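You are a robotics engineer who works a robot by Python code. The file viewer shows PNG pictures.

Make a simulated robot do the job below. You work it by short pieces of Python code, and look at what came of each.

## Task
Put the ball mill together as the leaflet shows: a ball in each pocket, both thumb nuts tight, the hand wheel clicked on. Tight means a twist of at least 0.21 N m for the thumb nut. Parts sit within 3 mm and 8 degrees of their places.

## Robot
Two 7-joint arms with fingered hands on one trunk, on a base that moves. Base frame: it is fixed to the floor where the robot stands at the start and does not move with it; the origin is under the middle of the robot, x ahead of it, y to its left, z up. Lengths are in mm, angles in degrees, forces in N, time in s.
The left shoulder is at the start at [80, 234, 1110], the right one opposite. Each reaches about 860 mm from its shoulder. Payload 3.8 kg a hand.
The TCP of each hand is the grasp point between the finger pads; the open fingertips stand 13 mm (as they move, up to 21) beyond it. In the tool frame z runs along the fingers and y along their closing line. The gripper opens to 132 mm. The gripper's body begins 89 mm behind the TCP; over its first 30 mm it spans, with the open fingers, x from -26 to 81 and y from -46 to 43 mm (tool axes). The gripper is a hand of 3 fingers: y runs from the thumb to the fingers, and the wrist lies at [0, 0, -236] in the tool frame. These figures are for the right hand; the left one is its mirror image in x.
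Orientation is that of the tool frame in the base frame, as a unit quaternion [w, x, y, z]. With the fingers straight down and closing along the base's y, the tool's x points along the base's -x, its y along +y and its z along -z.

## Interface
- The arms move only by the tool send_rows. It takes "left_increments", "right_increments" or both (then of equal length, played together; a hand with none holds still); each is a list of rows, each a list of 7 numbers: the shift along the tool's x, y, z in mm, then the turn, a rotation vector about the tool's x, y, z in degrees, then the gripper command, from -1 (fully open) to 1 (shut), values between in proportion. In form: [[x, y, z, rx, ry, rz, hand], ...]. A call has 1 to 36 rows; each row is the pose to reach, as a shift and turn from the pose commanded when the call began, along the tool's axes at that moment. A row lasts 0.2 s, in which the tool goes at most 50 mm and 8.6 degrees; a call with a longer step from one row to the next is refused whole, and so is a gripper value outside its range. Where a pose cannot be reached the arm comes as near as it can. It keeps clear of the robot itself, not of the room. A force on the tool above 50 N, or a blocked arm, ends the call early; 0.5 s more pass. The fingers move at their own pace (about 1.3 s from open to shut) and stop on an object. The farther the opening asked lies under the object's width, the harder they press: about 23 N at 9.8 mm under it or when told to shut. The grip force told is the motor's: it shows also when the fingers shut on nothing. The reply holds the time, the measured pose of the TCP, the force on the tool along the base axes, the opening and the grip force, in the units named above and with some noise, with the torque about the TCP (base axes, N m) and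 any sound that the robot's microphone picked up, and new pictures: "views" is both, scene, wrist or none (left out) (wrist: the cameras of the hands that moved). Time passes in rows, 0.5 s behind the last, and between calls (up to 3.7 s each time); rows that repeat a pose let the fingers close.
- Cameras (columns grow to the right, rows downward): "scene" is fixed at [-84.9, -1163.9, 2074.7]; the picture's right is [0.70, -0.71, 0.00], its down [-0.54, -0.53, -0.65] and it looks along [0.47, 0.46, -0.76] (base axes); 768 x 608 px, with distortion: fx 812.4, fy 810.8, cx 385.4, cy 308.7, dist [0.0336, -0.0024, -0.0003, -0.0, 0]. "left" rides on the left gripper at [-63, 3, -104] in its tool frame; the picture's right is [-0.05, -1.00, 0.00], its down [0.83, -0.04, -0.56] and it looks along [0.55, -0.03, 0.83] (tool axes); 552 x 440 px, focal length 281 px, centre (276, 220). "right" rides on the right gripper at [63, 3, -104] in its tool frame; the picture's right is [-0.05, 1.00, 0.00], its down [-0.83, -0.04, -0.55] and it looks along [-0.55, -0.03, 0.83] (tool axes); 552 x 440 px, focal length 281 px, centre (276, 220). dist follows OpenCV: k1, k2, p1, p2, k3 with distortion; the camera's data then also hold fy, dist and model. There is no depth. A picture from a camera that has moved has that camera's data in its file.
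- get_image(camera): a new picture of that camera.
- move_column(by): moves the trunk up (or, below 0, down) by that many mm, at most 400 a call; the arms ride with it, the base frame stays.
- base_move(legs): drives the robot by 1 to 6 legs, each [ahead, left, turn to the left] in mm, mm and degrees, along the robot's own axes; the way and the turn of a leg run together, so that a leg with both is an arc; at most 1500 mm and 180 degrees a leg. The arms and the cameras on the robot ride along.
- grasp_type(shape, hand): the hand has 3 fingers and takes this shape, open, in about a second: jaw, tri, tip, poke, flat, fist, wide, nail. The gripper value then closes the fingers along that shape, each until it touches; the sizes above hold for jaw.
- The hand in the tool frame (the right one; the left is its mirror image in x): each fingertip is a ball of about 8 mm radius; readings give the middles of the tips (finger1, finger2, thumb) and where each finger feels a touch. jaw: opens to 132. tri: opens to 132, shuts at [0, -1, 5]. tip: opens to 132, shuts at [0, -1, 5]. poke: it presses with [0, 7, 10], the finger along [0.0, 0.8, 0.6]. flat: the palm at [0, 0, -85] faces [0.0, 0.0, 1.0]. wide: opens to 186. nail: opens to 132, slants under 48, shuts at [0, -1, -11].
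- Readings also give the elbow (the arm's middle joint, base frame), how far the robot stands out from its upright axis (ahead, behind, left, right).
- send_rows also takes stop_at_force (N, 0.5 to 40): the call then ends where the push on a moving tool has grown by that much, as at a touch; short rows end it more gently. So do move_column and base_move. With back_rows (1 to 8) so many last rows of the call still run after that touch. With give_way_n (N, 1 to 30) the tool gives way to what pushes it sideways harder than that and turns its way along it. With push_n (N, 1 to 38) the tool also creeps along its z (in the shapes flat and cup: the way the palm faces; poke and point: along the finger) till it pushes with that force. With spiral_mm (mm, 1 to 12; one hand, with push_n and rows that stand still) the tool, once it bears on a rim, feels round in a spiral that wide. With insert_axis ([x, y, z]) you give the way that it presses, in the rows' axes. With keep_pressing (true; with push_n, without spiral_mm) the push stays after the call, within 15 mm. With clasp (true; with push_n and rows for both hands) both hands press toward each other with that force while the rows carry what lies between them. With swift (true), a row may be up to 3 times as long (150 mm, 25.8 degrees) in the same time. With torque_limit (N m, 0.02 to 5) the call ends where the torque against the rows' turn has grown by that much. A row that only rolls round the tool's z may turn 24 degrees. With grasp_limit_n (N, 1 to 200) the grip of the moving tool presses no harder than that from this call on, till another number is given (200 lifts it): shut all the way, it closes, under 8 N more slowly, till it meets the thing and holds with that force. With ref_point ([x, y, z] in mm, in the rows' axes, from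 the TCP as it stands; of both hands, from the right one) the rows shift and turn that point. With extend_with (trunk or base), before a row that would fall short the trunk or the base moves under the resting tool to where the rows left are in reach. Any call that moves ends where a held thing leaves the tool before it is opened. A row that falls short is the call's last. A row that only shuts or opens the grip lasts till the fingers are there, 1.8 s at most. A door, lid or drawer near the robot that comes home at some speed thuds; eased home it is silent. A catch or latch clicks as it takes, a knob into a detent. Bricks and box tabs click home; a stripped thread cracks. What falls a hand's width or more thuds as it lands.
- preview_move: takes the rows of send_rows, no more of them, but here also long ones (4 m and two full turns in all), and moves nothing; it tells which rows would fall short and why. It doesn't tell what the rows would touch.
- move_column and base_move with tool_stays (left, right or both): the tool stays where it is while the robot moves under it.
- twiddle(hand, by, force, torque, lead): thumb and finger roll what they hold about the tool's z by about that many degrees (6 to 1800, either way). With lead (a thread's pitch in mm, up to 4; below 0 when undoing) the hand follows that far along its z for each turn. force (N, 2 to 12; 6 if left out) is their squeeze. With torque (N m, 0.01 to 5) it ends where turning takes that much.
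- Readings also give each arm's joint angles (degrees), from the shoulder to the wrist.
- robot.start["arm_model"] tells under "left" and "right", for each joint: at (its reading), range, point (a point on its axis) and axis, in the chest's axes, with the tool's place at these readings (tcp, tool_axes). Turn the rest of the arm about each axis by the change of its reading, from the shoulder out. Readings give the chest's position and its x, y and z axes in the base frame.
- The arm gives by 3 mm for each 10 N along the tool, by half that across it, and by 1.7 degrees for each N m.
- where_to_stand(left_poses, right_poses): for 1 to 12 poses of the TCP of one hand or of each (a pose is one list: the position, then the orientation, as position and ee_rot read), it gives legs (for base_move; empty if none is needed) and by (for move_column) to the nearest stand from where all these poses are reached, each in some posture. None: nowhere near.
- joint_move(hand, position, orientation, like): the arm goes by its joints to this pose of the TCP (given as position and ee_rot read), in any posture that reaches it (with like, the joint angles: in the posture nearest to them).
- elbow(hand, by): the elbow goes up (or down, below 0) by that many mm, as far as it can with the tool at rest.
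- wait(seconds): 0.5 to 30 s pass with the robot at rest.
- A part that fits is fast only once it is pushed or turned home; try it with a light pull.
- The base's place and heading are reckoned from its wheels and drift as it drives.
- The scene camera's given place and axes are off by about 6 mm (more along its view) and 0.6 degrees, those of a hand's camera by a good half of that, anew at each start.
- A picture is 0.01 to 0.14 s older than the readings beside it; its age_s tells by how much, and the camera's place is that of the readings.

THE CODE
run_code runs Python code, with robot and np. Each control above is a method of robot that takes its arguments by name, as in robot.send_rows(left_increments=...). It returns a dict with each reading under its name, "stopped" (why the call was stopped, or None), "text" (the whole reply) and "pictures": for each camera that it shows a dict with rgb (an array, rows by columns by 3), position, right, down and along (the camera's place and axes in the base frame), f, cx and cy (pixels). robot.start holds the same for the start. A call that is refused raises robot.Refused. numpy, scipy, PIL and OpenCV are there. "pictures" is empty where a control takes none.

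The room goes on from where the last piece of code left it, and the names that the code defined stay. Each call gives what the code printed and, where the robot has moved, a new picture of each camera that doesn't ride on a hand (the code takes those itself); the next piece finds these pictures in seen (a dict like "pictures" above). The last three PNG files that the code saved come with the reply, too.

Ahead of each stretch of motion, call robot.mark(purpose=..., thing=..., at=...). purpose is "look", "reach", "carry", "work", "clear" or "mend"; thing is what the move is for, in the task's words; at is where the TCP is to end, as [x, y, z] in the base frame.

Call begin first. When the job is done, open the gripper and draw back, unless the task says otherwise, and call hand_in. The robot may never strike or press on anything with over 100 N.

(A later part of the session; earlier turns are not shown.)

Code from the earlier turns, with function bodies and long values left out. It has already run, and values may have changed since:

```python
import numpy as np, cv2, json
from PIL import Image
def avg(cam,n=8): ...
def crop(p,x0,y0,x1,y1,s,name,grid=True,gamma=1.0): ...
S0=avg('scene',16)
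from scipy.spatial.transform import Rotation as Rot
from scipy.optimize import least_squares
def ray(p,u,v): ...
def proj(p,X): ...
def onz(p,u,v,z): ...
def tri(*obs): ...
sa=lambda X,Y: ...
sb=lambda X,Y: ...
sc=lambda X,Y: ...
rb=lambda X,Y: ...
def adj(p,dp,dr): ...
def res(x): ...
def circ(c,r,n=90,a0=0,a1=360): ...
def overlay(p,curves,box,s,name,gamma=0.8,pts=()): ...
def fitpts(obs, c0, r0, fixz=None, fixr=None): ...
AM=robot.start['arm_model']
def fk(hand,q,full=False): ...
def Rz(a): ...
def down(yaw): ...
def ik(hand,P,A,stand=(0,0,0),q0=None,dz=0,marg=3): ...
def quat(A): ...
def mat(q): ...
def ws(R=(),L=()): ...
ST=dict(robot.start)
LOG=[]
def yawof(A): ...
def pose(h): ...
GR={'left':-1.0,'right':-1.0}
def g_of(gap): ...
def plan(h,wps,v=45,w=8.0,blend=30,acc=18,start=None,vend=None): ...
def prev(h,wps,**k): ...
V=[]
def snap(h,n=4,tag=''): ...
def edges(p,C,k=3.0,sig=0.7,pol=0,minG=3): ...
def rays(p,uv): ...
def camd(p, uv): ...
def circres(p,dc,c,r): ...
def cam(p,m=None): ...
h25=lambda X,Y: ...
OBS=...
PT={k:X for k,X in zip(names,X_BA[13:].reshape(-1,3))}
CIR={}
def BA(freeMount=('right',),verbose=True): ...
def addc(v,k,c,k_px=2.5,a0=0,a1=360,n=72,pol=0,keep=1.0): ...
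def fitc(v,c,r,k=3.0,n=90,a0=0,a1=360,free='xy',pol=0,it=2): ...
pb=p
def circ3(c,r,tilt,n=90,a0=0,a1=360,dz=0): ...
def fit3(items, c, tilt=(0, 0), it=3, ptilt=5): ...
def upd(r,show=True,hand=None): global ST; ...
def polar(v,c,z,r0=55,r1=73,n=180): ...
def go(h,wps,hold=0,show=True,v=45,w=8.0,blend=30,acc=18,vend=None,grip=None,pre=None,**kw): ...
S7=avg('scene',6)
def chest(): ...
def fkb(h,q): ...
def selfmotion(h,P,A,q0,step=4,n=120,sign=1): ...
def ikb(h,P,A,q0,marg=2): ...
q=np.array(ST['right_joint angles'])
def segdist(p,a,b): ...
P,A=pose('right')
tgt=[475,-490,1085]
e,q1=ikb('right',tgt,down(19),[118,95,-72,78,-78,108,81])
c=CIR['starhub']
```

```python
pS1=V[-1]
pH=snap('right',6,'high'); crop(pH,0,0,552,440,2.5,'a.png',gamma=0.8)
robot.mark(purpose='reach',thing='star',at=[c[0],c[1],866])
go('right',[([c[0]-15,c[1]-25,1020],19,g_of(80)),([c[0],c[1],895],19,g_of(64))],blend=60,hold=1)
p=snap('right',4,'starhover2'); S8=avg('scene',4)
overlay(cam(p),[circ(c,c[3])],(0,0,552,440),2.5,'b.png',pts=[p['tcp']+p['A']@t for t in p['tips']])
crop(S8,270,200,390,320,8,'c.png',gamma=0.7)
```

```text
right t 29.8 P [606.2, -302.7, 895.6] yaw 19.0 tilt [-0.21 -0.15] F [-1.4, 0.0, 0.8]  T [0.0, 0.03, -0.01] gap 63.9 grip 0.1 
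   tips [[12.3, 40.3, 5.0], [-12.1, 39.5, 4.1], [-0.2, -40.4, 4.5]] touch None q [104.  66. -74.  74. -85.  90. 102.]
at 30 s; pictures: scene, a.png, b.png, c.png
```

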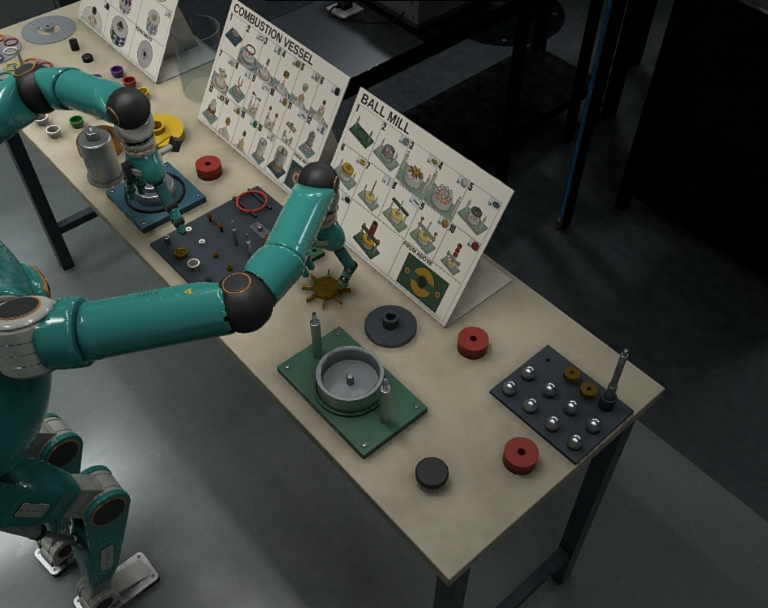

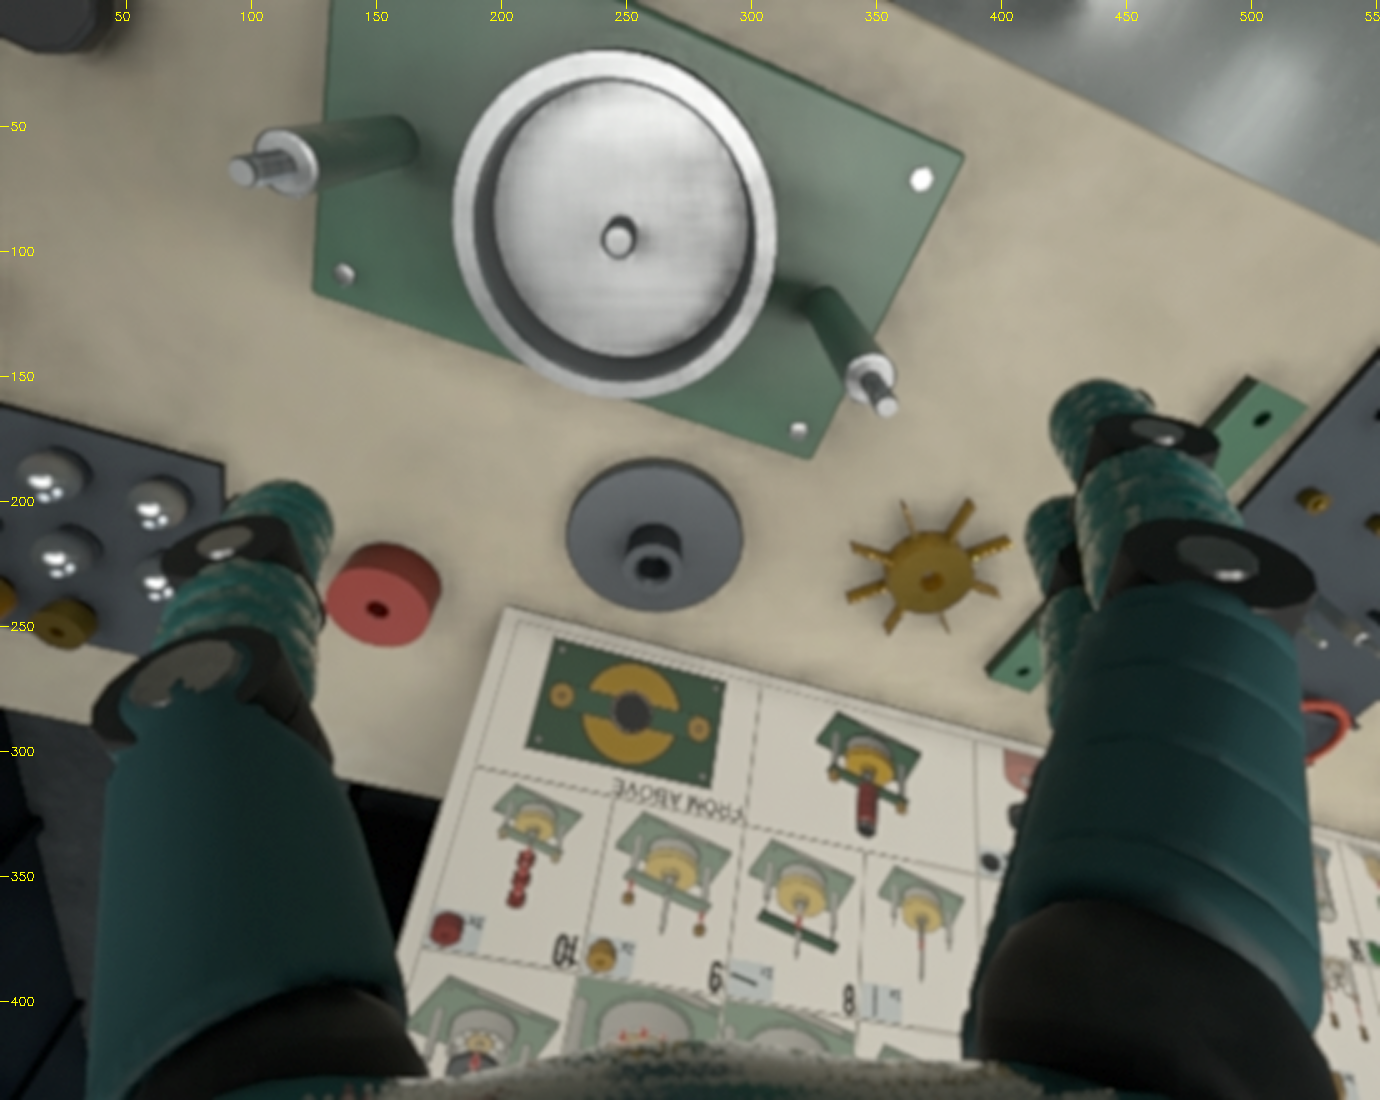

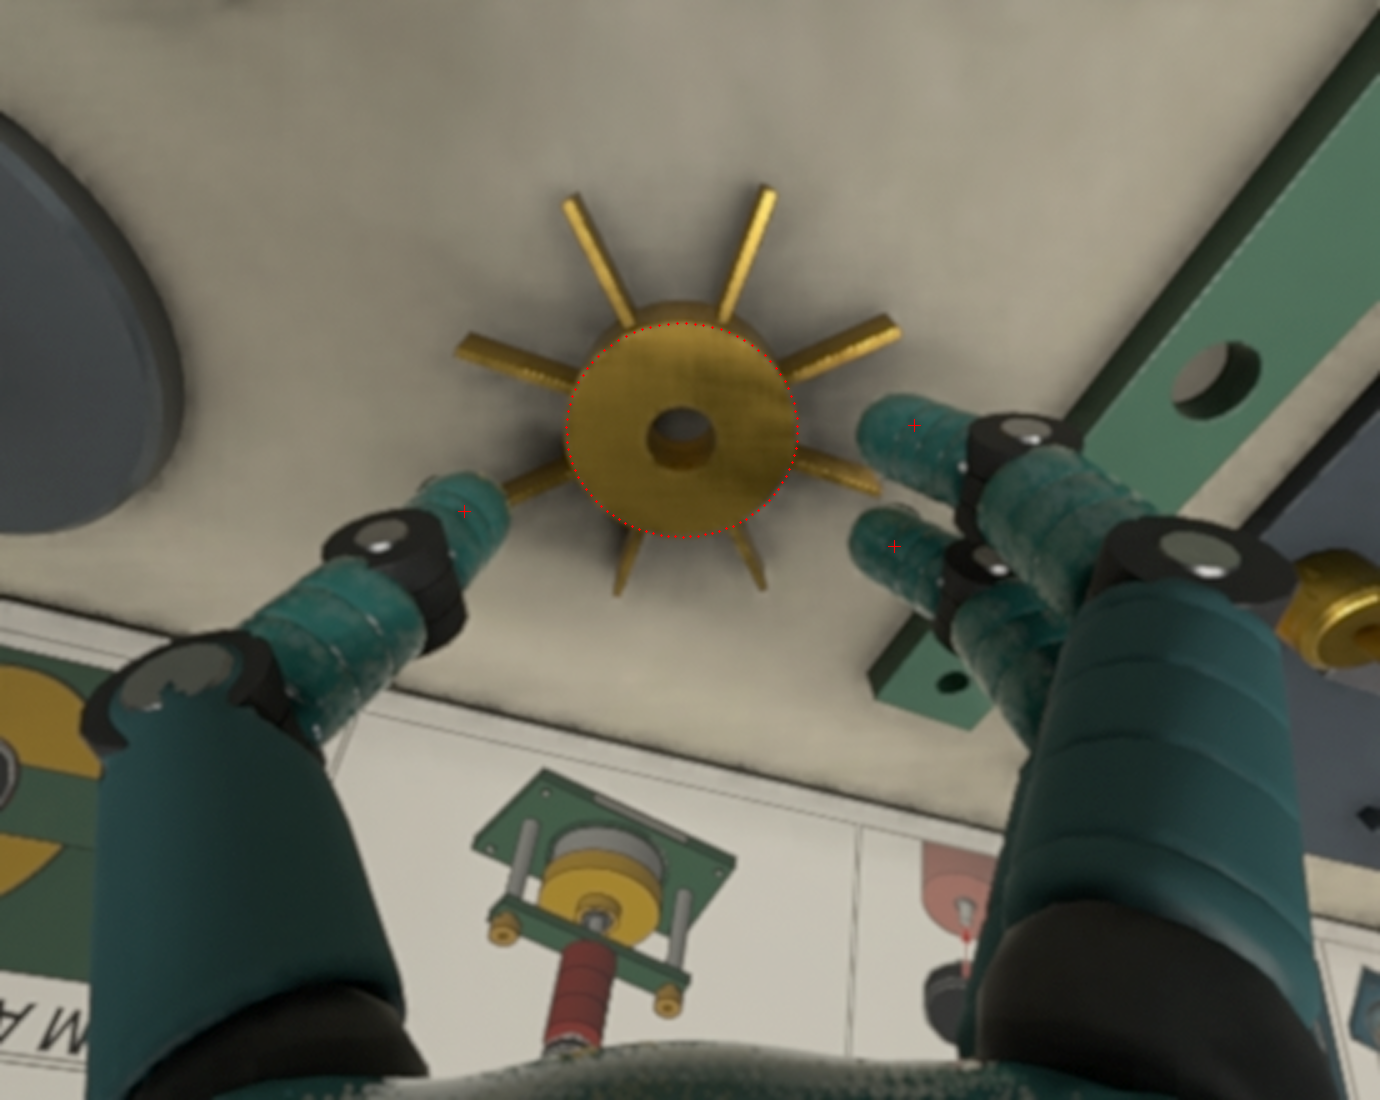

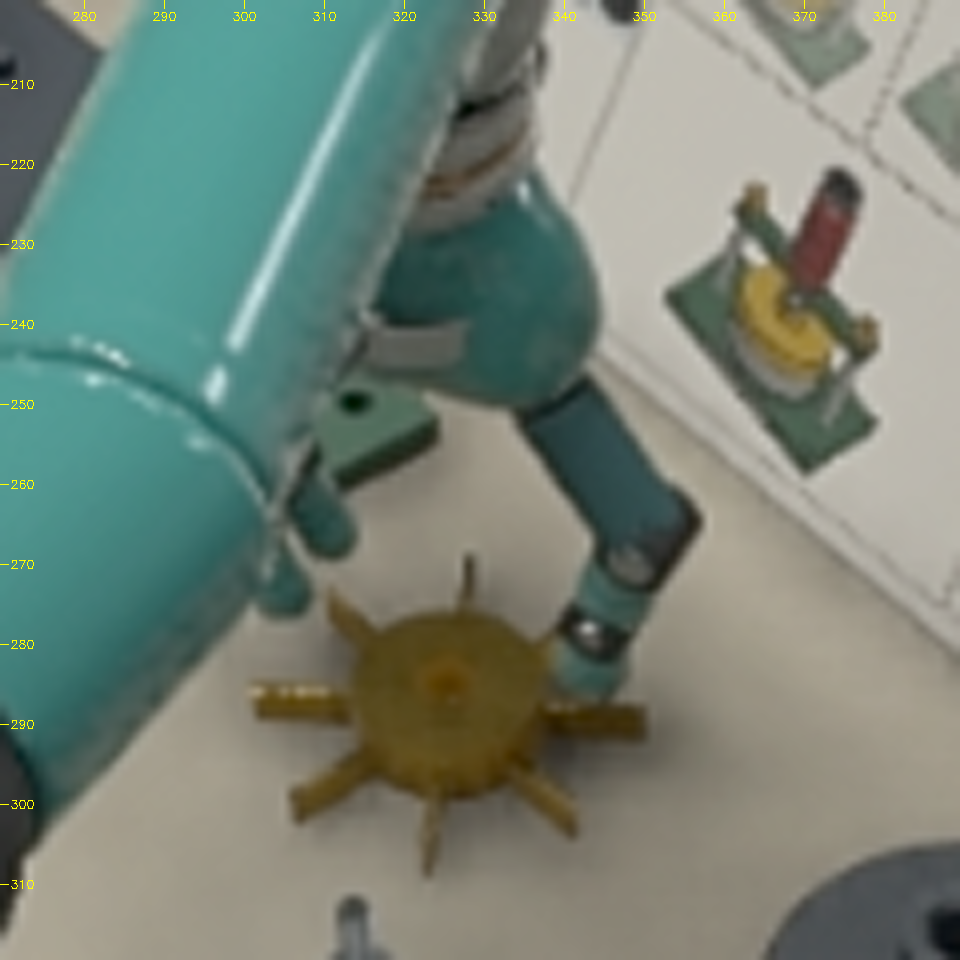

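```python
pS2=p
def tool_ray(v,u,w):
    o,d=ray(cam(v),u,w); return v['A'].T@(o-v['tcp']),v['A'].T@d
def tool_onx(v,u,w,x):
    o,d=tool_ray(v,u,w); return o+d*(x-o[0])/d[0]
for nm,uv,xx in (('f1 dip',(1025,431),21),('f1 pip',(1200,552),23),('th dip',(381,532),9),('th pip',(178,675),11),('f2 dip',(990,557),-3)): print(nm,tool_onx(pS2,*h25(*uv),xx))
for k,q in dict(boltNL=(921,179),boltFL=(798,431),boltFR=(343,274),postL=(887,406),disc=(652,568),star=(932,583),w1=(378,609),barF=(1023,671),barN=(1262,419),postR=(243,171)).items(): OBS.append((pH,k,h25(*q)))
for k,q in dict(boltFL=(515,100),star=(778,433),barF=(929,604),barN=(1337,147),disc=(277,358)).items(): OBS.append((pS1,k,h25(*q)))
for k,q in dict(star=(681,438),barF=(953,683),barC=(1216,380)).items(): OBS.append((pS2,k,h25(*q)))
OBS.append((S0,'postR',sa(877,748))); PT['postR']=np.array([464,-611,983.])
for v in (pH,pS1,pS2): addc(v,'starhub',None,2.0)
for v in (pH,pS1): addc(v,'disc',None,2.0)
addc(pH,'bowl2',[470.5,-517,906.5,60.2],3); addc(S7,'bowl2',None,2)
BA(); print(CIR, PT['postL'],PT['postR'])
c=CIR['starhub']
def fins(c,z,a0=41.5): return np.vstack([np.linspace([c[0]+25*np.cos(t),c[1]+25*np.sin(t),z],[c[0]+49.5*np.cos(t),c[1]+49.5*np.sin(t),z],8) for t in np.radians(a0+45*np.arange(8))])
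overlay(cam(pb),[fins(c,c[2]-4),fins(c,c[2]),fins(c,c[2]-14)],(300,325,410,405),12,'a.png')
overlay(cam(pS2),[fins(c,c[2]-4),fins(c,c[2]),fins(c,c[2]-14)],(170,60,380,250),6,'b.png')
```

```text
f1 dip [ 21.    48.19 -17.82]
f1 pip [ 23.    51.18 -51.07]
th dip [  9.   -45.6  -16.61]
th pip [ 11.   -56.3  -48.92]
f2 dip [ -3.    49.37 -13.6 ]
high starhub 49 / 72 [ 605.88 -302.2    24.46]
starhover1 starhub 71 / 72 [ 605.39 -303.72   24.54]
starhover2 starhub 68 / 72 [ 606.36 -303.42   24.75]
high disc 55 / 72 [ 627.45 -462.73   51.08]
starhover1 disc 50 / 72 [ 627.66 -462.87   50.42]
high bowl2 72 / 72 [ 471.19 -516.85   60.39]
scene bowl2 60 / 72 [ 470.95 -516.6    59.99]
scene [-2.32  5.13 -5.92 -0.08  0.02  0.41] 
right [ 1.41 -0.71 -1.8   0.1   0.36  0.34] [0.79 1.59 2.25 0.07 0.07 0.09] 
left [ 0.  0. -0. -0. -0. -0.] [2.5  2.5  2.5  0.35 0.35 0.35] 
views [[-0.03  0.25  0.17  0.01 -0.02  0.08]
 [ 0.16 -0.3  -0.87 -0.04  0.01  0.01]
 [-0.37  0.15  0.08  0.03  0.01  0.01]
 [ 0.09 -0.17 -0.18 -0.02  0.02 -0.02]
 [ 0.4  -0.02  0.12  0.   -0.03 -0.01]
 [ 0.05 -0.07 -0.14 -0.02  0.01 -0.04]
 [ 0.08  0.12  0.65  0.02 -0.03 -0.01]
 [-0.11 -0.05 -0.29 -0.01  0.02 -0.01]
 [-0.29  0.07  0.28  0.02  0.02  0.  ]] rms 0.4025896054256493
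  c scene bowl0 53 0.08;  c start bowl0 52 0.11;  c way1 bowl0 67 0.15;  c scene starhub 46 0.15;  c start starhub 49 0.14;  c way1 starhub 59 0.13;  c hoverbowl starhub 65 0.11;  c scene disc 52 0.14;  c start disc 56 0.11;  c way1 disc 39 0.15;  c hover4 bowl1 65 0.15;  c scene bowl1 41 0.11;  c hover4 starhub 67 0.11;  c bowlhover disc 27 0.26;  c high starhub 49 0.14;  c starhover1 starhub 71 0.14;  c starhover2 starhub 68 0.19;  c high disc 55 0.1;  c starhover1 disc 50 0.1;  c high bowl2 72 0.13;  c scene bowl2 60 0.09;
{'bowl0': array([ 470.81, -307.87,  890.57,   60.09]), 'starhub': array([ 605.41, -303.71,  865.23,   24.55]), 'disc': array([ 627.72, -463.39,  858.1 ,   50.63]), 'bowl1': array([ 478.41, -278.65,  890.57,   60.07]), 'bowl2': array([ 470.53, -517.13,  907.08,   60.16])} [ 477.77 -422.08  983.23] [ 463.78 -611.42  984.1 ]
at 30 s; pictures: a.png, b.png
```

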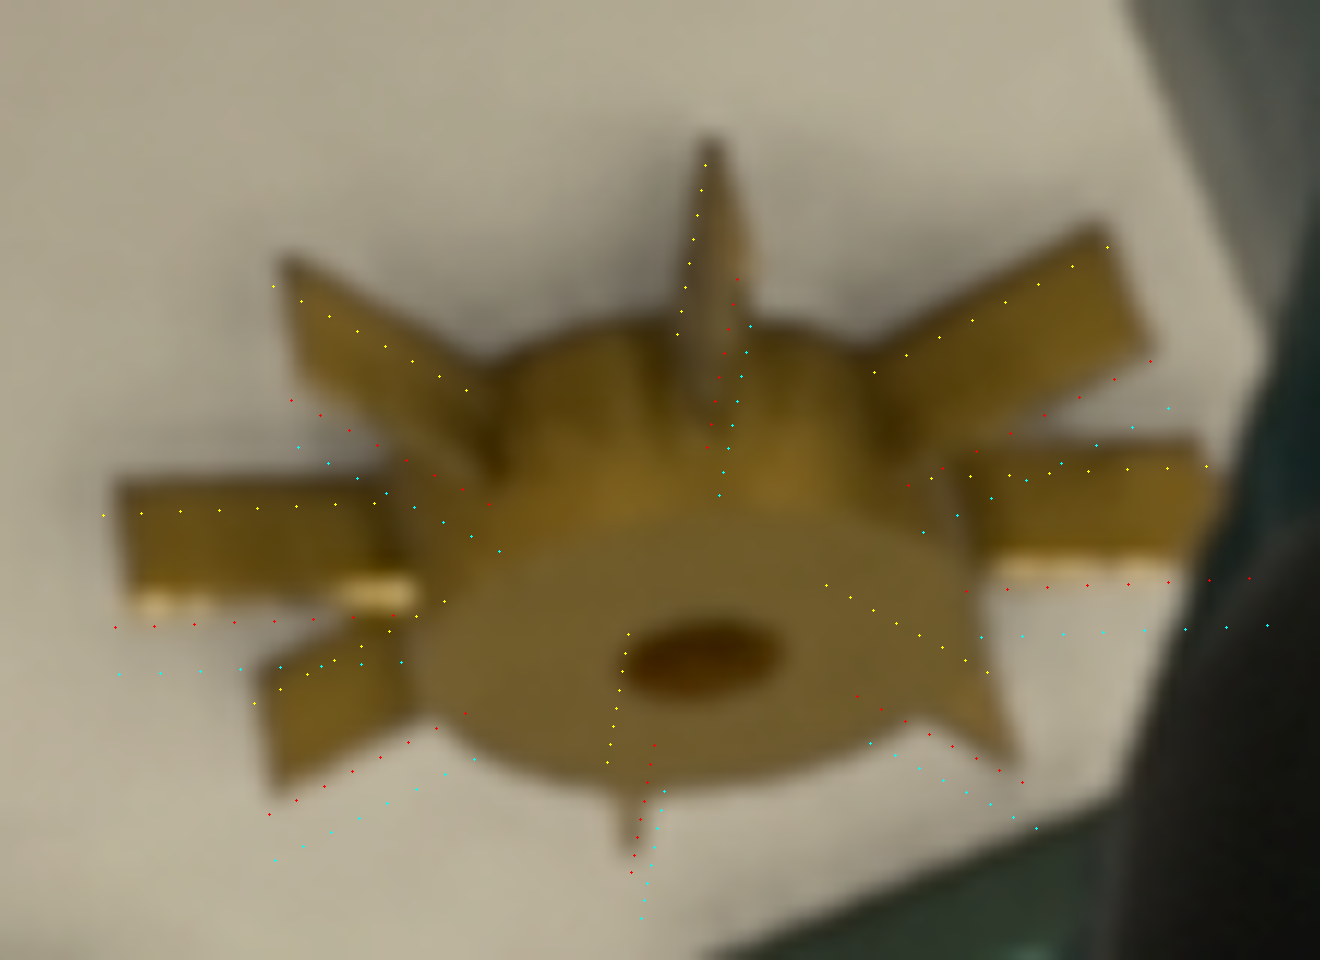

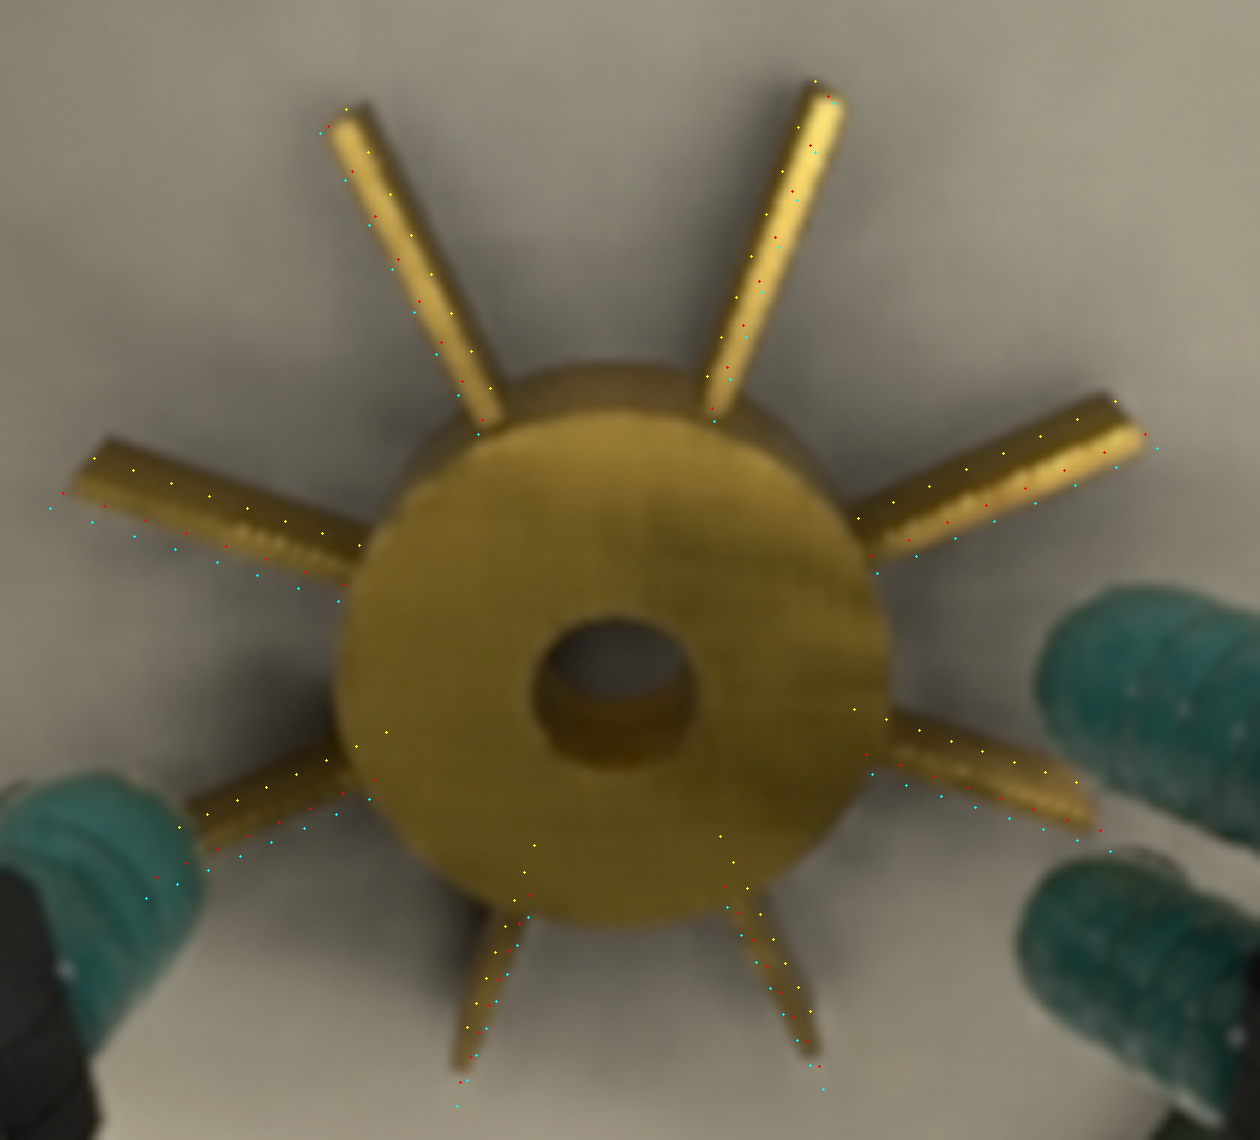

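```python
c=CIR['starhub'].copy(); cs=fitc(pS2,c[:3],c[3],2)[0]; print(cs)
yaw=31.3; T=cs[:2]+5*down(yaw)[:2,0]
robot.mark(purpose='reach',thing='star',at=[T[0],T[1],866.5])
go('right',[([T[0],T[1],880],yaw,g_of(57)),([T[0],T[1],866.5],yaw,g_of(57))],v=14,w=5,blend=5,hold=1,grip=g_of(42))
p=snap('right',4,'stargrip'); print(fitc(p,cs,c[3],4,free='xyz'))
overlay(cam(p),[circ(cs,c[3])],(100,60,452,330),4,'b.png',pts=[p['tcp']+p['A']@t for t in p['tips']])
```

```text
[ 605.71 -303.59  865.23]
right t 31.9 P [601.4, -306.8, 864.6] yaw 31.3 tilt [0.11 0.03] F [-0.7, -0.7, -0.5] [-0.29, -0.34, 0.32] T [0.01, 0.04, -0.02] gap 43.7 grip 14.4 
   tips [[11.8, 29.1, 4.0], [-12.9, 29.9, 5.4], [0.1, -29.0, 4.2]] touch [None, [-10.0, 22.9, 5.6], [-5.2, -25.1, 4.5]] q [101.  67. -74.  76. -86.  86.  90.]
(array([ 605.45, -304.06,  864.75]), 24.55, 78)
at 32 s; pictures: scene, b.png
```

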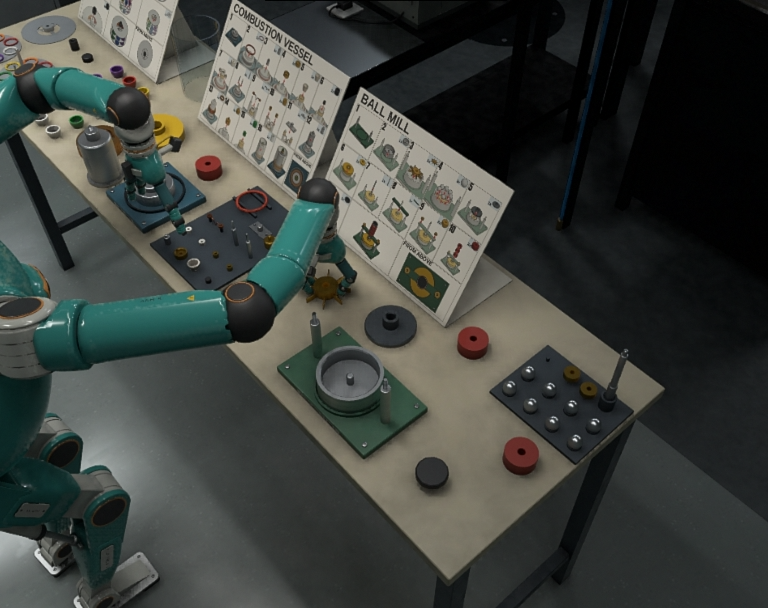

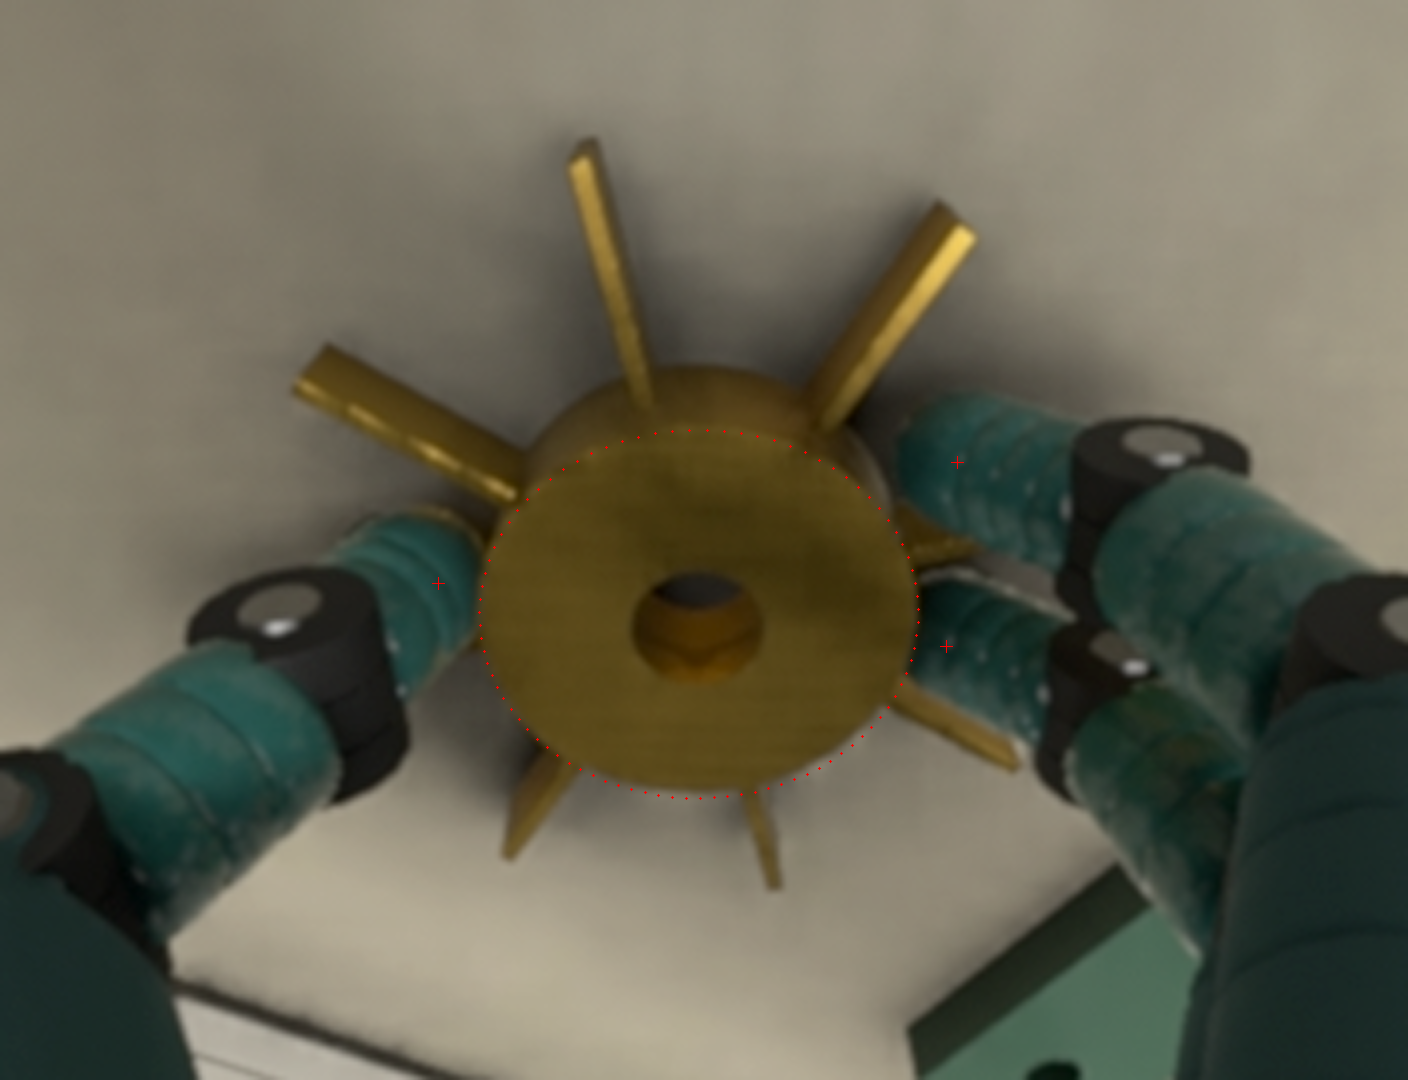

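```python
P,A=pose('right'); off=np.array([605.45,-304.06])-P[:2]; B=CIR['bowl2'][:2]; T=B-off
robot.mark(purpose='carry',thing='star',at=[T[0],T[1],892])
go('right',[([P[0],P[1],950],None),([570,-440,1000],None),([T[0],T[1],985],31.3),([T[0],T[1],926],31.3)],blend=45,v=42,vend=8,hold=1)
p=snap('right',4,'starover'); S9=avg('scene',4); P,A=pose('right')
y,ok=fit3([(p,24.55,0,0,360,4),(p,7.3,0,0,360,3)],[P[0]+off[0],P[1]+off[1],P[2]+0.2],(0,0)); print(y,ok)
print('bowl',fitc(p,CIR['bowl2'][:3],60.15,4))
overlay(cam(p),[circ3(y[:3],24.55,y[3:]),circ(CIR['bowl2'],60.15)],(60,0,492,330),3.2,'b.png')
```

```text
right t 33.3 P [599.2, -328.0, 953.5] yaw 31.3 tilt [ 0.14 -0.08] F [-0.4, 0.2, 0.4]  T [0.0, 0.01, -0.01] gap 42.4 grip 0.0 
   tips [[11.8, 29.1, 4.0], [-11.6, 29.4, 4.8], [0.1, -29.0, 4.2]] touch None q [109.  70. -72.  74. -82.  96.  87.]
   TEXT: ['stopped in row 5 (right hand): the held thing left the tool; the commanded pose is now the measured one']
[ 606.39 -325.24  950.53    0.37   -7.1 ] 0.5151515151515151
Traceback (most recent call last):
  File "code35", line 6, in <module>
    print('bowl',fitc(p,CIR['bowl2'][:3],60.15,4))
                 ~~~~^^^^^^^^^^^^^^^^^^^^^^^^^^^^
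  File "code19", line 9, in fitc
    e=edges(q,circ(c,r,n,a0,a1),k if i==0 else min(k,2.0),pol=pol); dc=camd(v,e)
                                                                       ~~~~^^^^^
  File "code13", line 23, in camd
    B=np.array([p['right'],p['down'],p['along']]); return rays(p,np.array(uv,float))@np.linalg.inv(B)
                                                          ~~~~^^^^^^^^^^^^^^^^^^^^^^
  File "code13", line 21, in rays
    return np.array([ray(p,u,v)[1] for u,v in uv]) if 'dist' in p else (lambda d:d/np.linalg.norm(d,axis=1)[:,None])(((uv[:,0]-p['cx'])/p['f'])[:,None]*p['right']+((uv[:,1]-p['cy'])/p['f'])[:,None]*p['down']+p['along'])
                                                                                                                       ~~^^^^^
IndexError: too many indices for array: array is 1-dimensional, but 2 were indexed
at 33 s; pictures: scene
```

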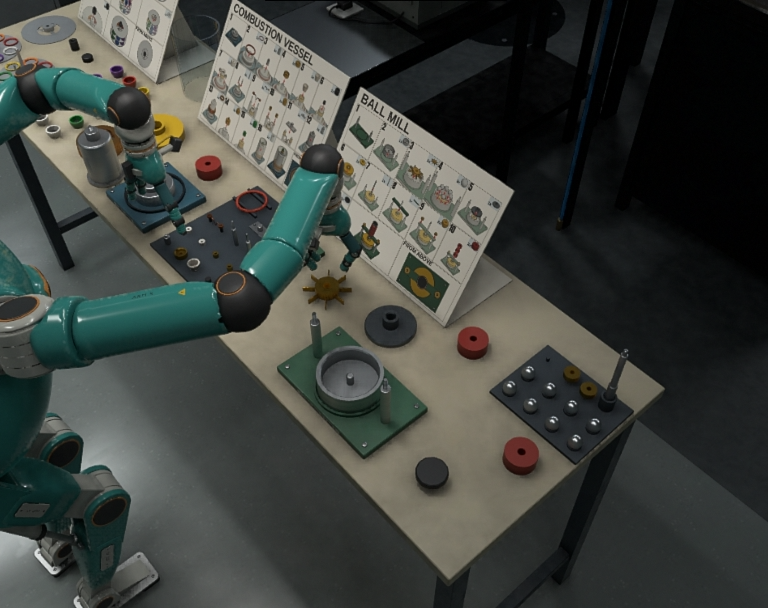

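```python
print(LOG[-1]['text'])
cs2=fitc(p,[607,-306,865.2],24.55,5,free='xy'); print(cs2); cs2=cs2[0]
a=np.clip(255*(np.clip(polar(p,cs2,860,20,56,360),0,255)/200)**0.8,0,255).astype(np.uint8); a=cv2.resize(a,(1440,252))
for t in range(0,360,15): a[:,t*4][::4]=(0,0,255); cv2.putText(a,str(t),(t*4+2,245),0,0.4,(0,0,255),1)
Image.fromarray(a).save('a.png')
overlay(cam(p),[circ(cs2,24.55)],(0,0,552,440),2.5,'b.png',pts=[p['tcp']+p['A']@t for t in p['tips']])
```

```text
time: 33.3
left_position: [440.5, -10.2, 987.8]
left_ee_rot: [0.0, 0.0, 1.0, 0.0]
left_wrist_force: [0.8, -0.2, 0.5]
left_ft_torque: [0.03, 0.0, -0.05]
left_finger_gap: 131.9
left_grasp_force: 0.1
left_shape: jaw
left_fingertips: [[-12.8, 74.4, 4.7], [11.5, 73.7, 5.1], [-0.1, -74.5, 5.1]]
left_joint angles: [114.4, 37.2, -58.8, 98.7, -82.8, 105.2, -2.0]
left_elbow: [399.7, 274.2, 1144.3]
right_position: [599.2, -328.0, 953.5]
right_ee_rot: [0.001, -0.27, 0.963, -0.001]
right_wrist_force: [-0.4, 0.2, 0.4]
right_ft_torque: [0.0, 0.01, -0.01]
right_finger_gap: 42.4
right_grasp_force: 0.0
right_shape: tip
right_fingertips: [[11.8, 29.1, 4.0], [-11.6, 29.4, 4.8], [0.1, -29.0, 4.2]]
right_joint angles: [108.7, 70.5, -72.0, 73.7, -82.5, 95.6, 87.1]
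right_elbow: [321.4, -443.0, 1158.0]
right joints allow a turn about the tool's z of: [80.0, -260.0]
trunk travel left (down, up): [-400.0, 82.0]
robot x, y, heading: [0.1, -2.0, -0.1]
stands out: [648.0, 280.0, 336.0, 509.0]
chest position: [34.6, 0.7, 1097.9]
chest axes: [[0.9126, -0.0001, -0.4088], [-0.0001, 1.0, -0.0004], [0.4088, 0.0004, 0.9126]]
stopped in row 5 (right hand): the held thing left the tool; the commanded pose is now the measured one
(array([ 605.98, -305.73,  865.2 ]), 24.55, 69)
at 33 s; pictures: a.png, b.png
```

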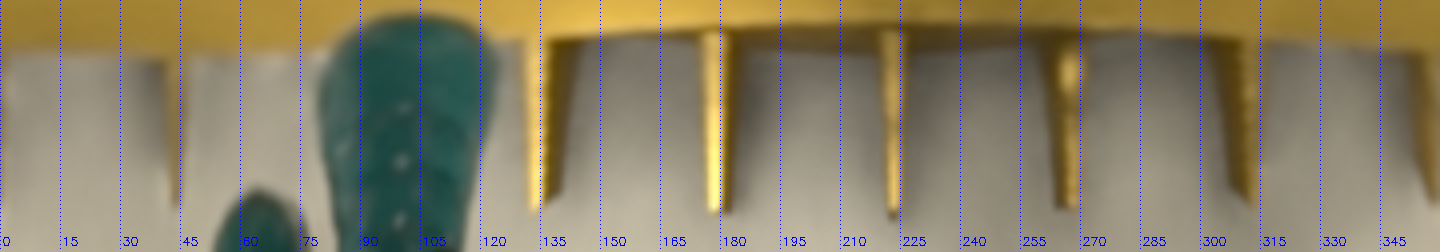

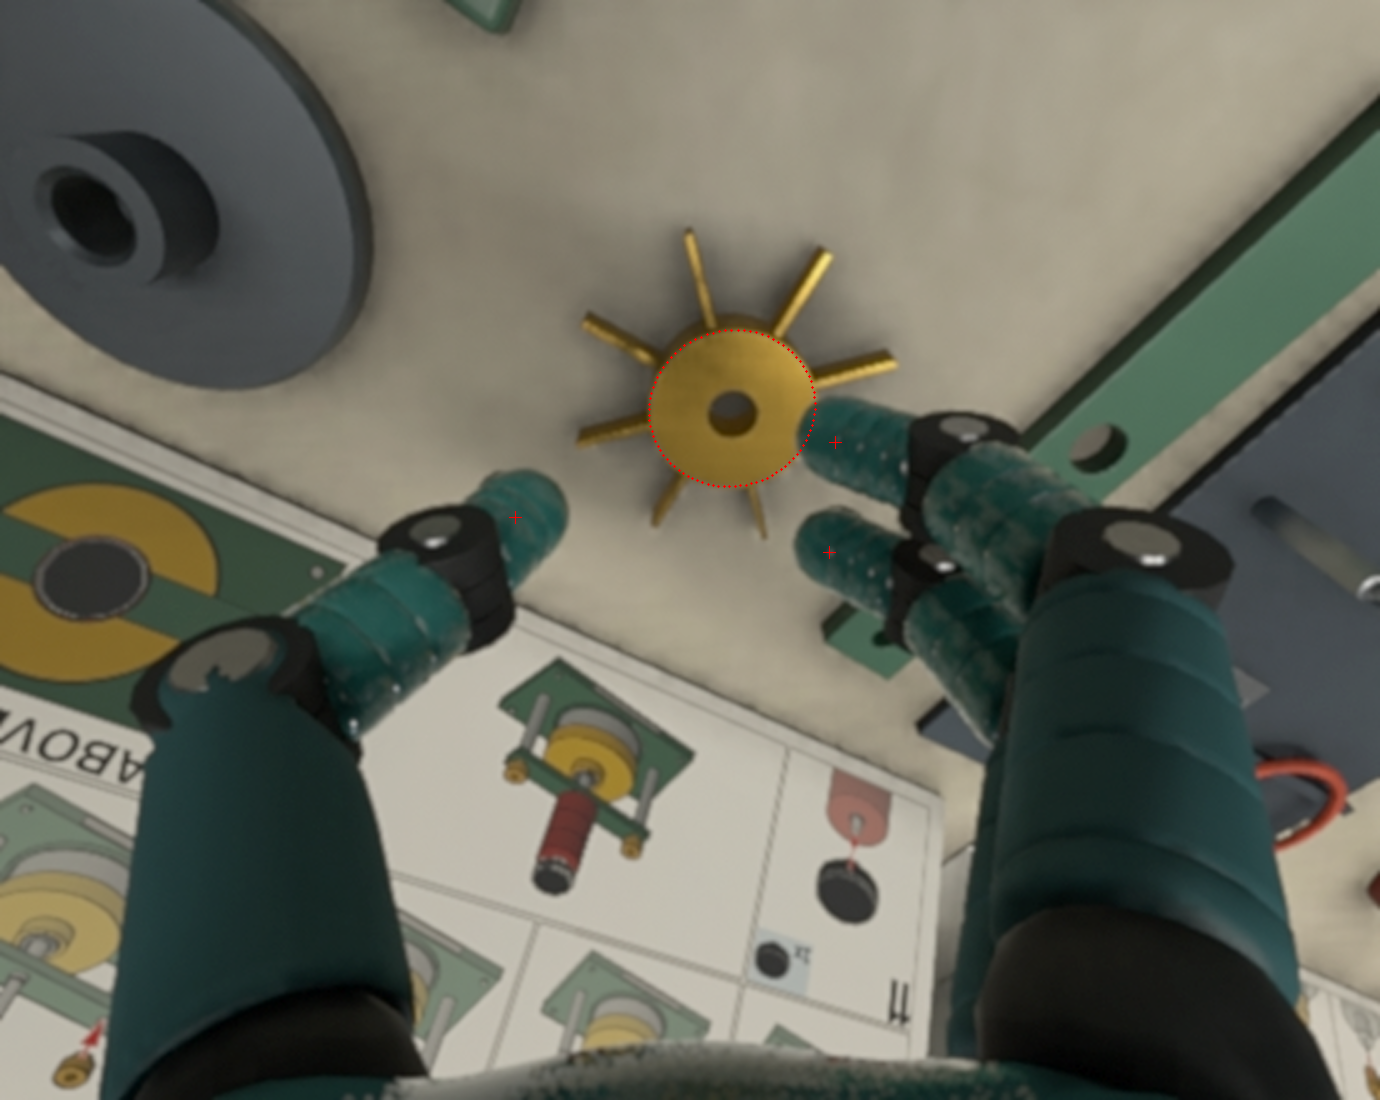

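```python
yaw=33.3; T=cs2[:2]+4.6*down(yaw)[:2,0]
robot.mark(purpose='mend',thing='star',at=[T[0],T[1],863.5])
go('right',[([T[0],T[1],895],yaw,g_of(57)),([T[0],T[1],872],yaw,g_of(57))],v=30,blend=15,hold=0)
P,A=pose('right')
go('right',[([T[0],T[1],858],yaw)],v=3,stop_at_force=3)
p=snap('right',3,'stardown'); print(fitc(p,cs2,24.55,4,free='xyz'))
overlay(cam(p),[circ(cs2,24.55)],(100,60,452,330),4,'b.png',pts=[p['tcp']+p['A']@t for t in p['tips']])
```

```text
right t 34.7 P [602.0, -306.9, 873.8] yaw 33.2 tilt [-0.03  0.11] F [0.3, -0.2, -0.3]  T [0.02, 0.02, -0.02] gap 56.4 grip 0.1 
   tips [[11.3, 35.5, 5.2], [-11.8, 35.8, 4.7], [0.2, -37.5, 3.8]] touch None q [102.  67. -73.  76. -86.  87.  88.]
right t 36.1 P [601.3, -308.3, 863.4] yaw 33.1 tilt [-0.03  0.11] F [0.3, -0.2, 0.6]  T [0.0, 0.01, 0.01] gap 56.5 grip 0.0 
   tips [[11.3, 35.5, 5.2], [-11.8, 35.8, 4.7], [0.2, -37.5, 3.8]] touch [None, [-10.9, 37.6, 13.9], None] q [101.  67. -74.  76. -86.  86.  88.]
   TEXT: ["stopped in row 4 (right hand): the force on the tool changed by as much as was asked; the commanded pose now lies on the row's line, as far along as the tool got"]
(array([ 605.86, -306.84,  864.92]), 24.55, 76)
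at 36 s; pictures: scene, b.png
```

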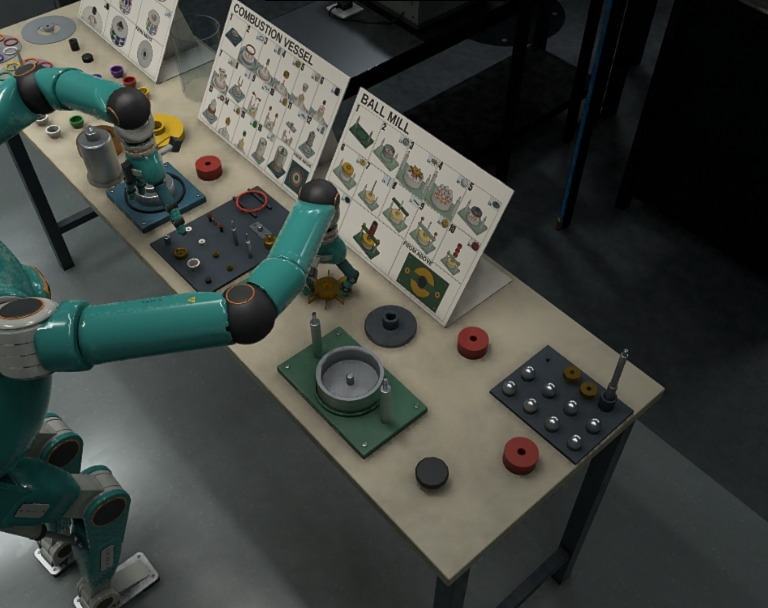

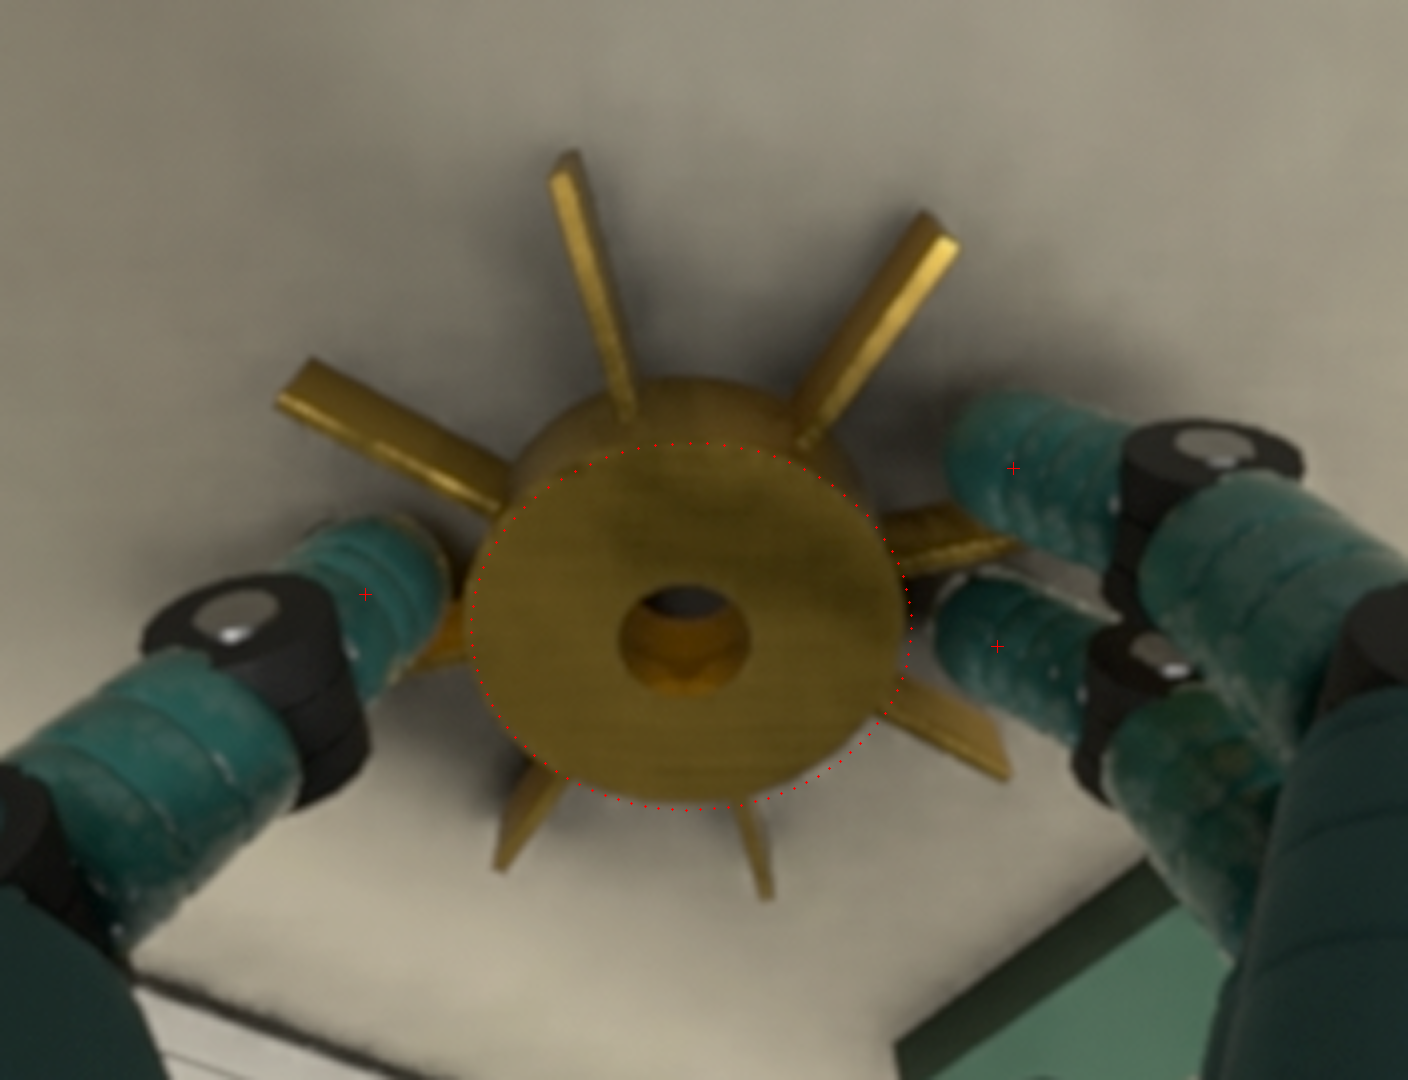

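```python
r=robot.send_rows(right_increments=[[0,0,-0.5,0,0,0,GR['right']],[0,0,-0.5,0,0,0,1.0]]); GR['right']=1.0; upd(r,hand='right')
P,A=pose('right')
robot.mark(purpose='carry',thing='star',at=[CIR['bowl2'][0]-4,CIR['bowl2'][1]-2,892])
go('right',[(P+[0,0,25],None)],v=10,acc=4,hold=0)
p=snap('right',3,'starlift'); P,A=pose('right')
y,ok=fit3([(p,24.55,0,0,360,4),(p,7.3,0,0,360,3)],[605.8,-306.8,P[2]+1],(0,0)); print(y,ok)
overlay(cam(p),[circ3(y[:3],24.55,y[3:])],(100,60,452,330),4,'b.png',pts=[p['tcp']+p['A']@t for t in p['tips']])
```

```text
right t 37.6 P [601.3, -308.4, 863.5] yaw 33.1 tilt [-0.03  0.11] F [-0.6, 1.3, 0.5]  T [-0.01, 0.02, 0.02] gap 39.3 grip 23.1 
   tips [[12.7, 21.7, 5.3], [-12.1, 27.1, 5.0], [0.0, -30.2, 3.8]] touch [[7.5, 17.1, 5.7], [-10.4, 20.7, 5.3], [-1.2, -24.5, 3.6]] q [101.  67. -74.  76. -86.  86.  88.]
right t 39.0 P [599.9, -307.6, 891.1] yaw 33.1 tilt [-0.03  0.11] F [0.3, -1.1, -3.2]  T [-0.01, 0.03, -0.02] gap 37.2 grip 23.3 
   tips [[12.2, 21.7, 4.6], [-12.3, 26.0, 4.9], [-0.2, -29.5, 2.7]] touch [[8.4, 16.9, 5.2], [-9.4, 20.9, 5.2], [-0.9, -23.2, 4.3]] q [103.  68. -73.  76. -85.  89.  88.]
[ 606.18 -304.99  890.82   -0.93    1.09] 0.7479674796747967
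at 39 s; pictures: scene, b.png
```

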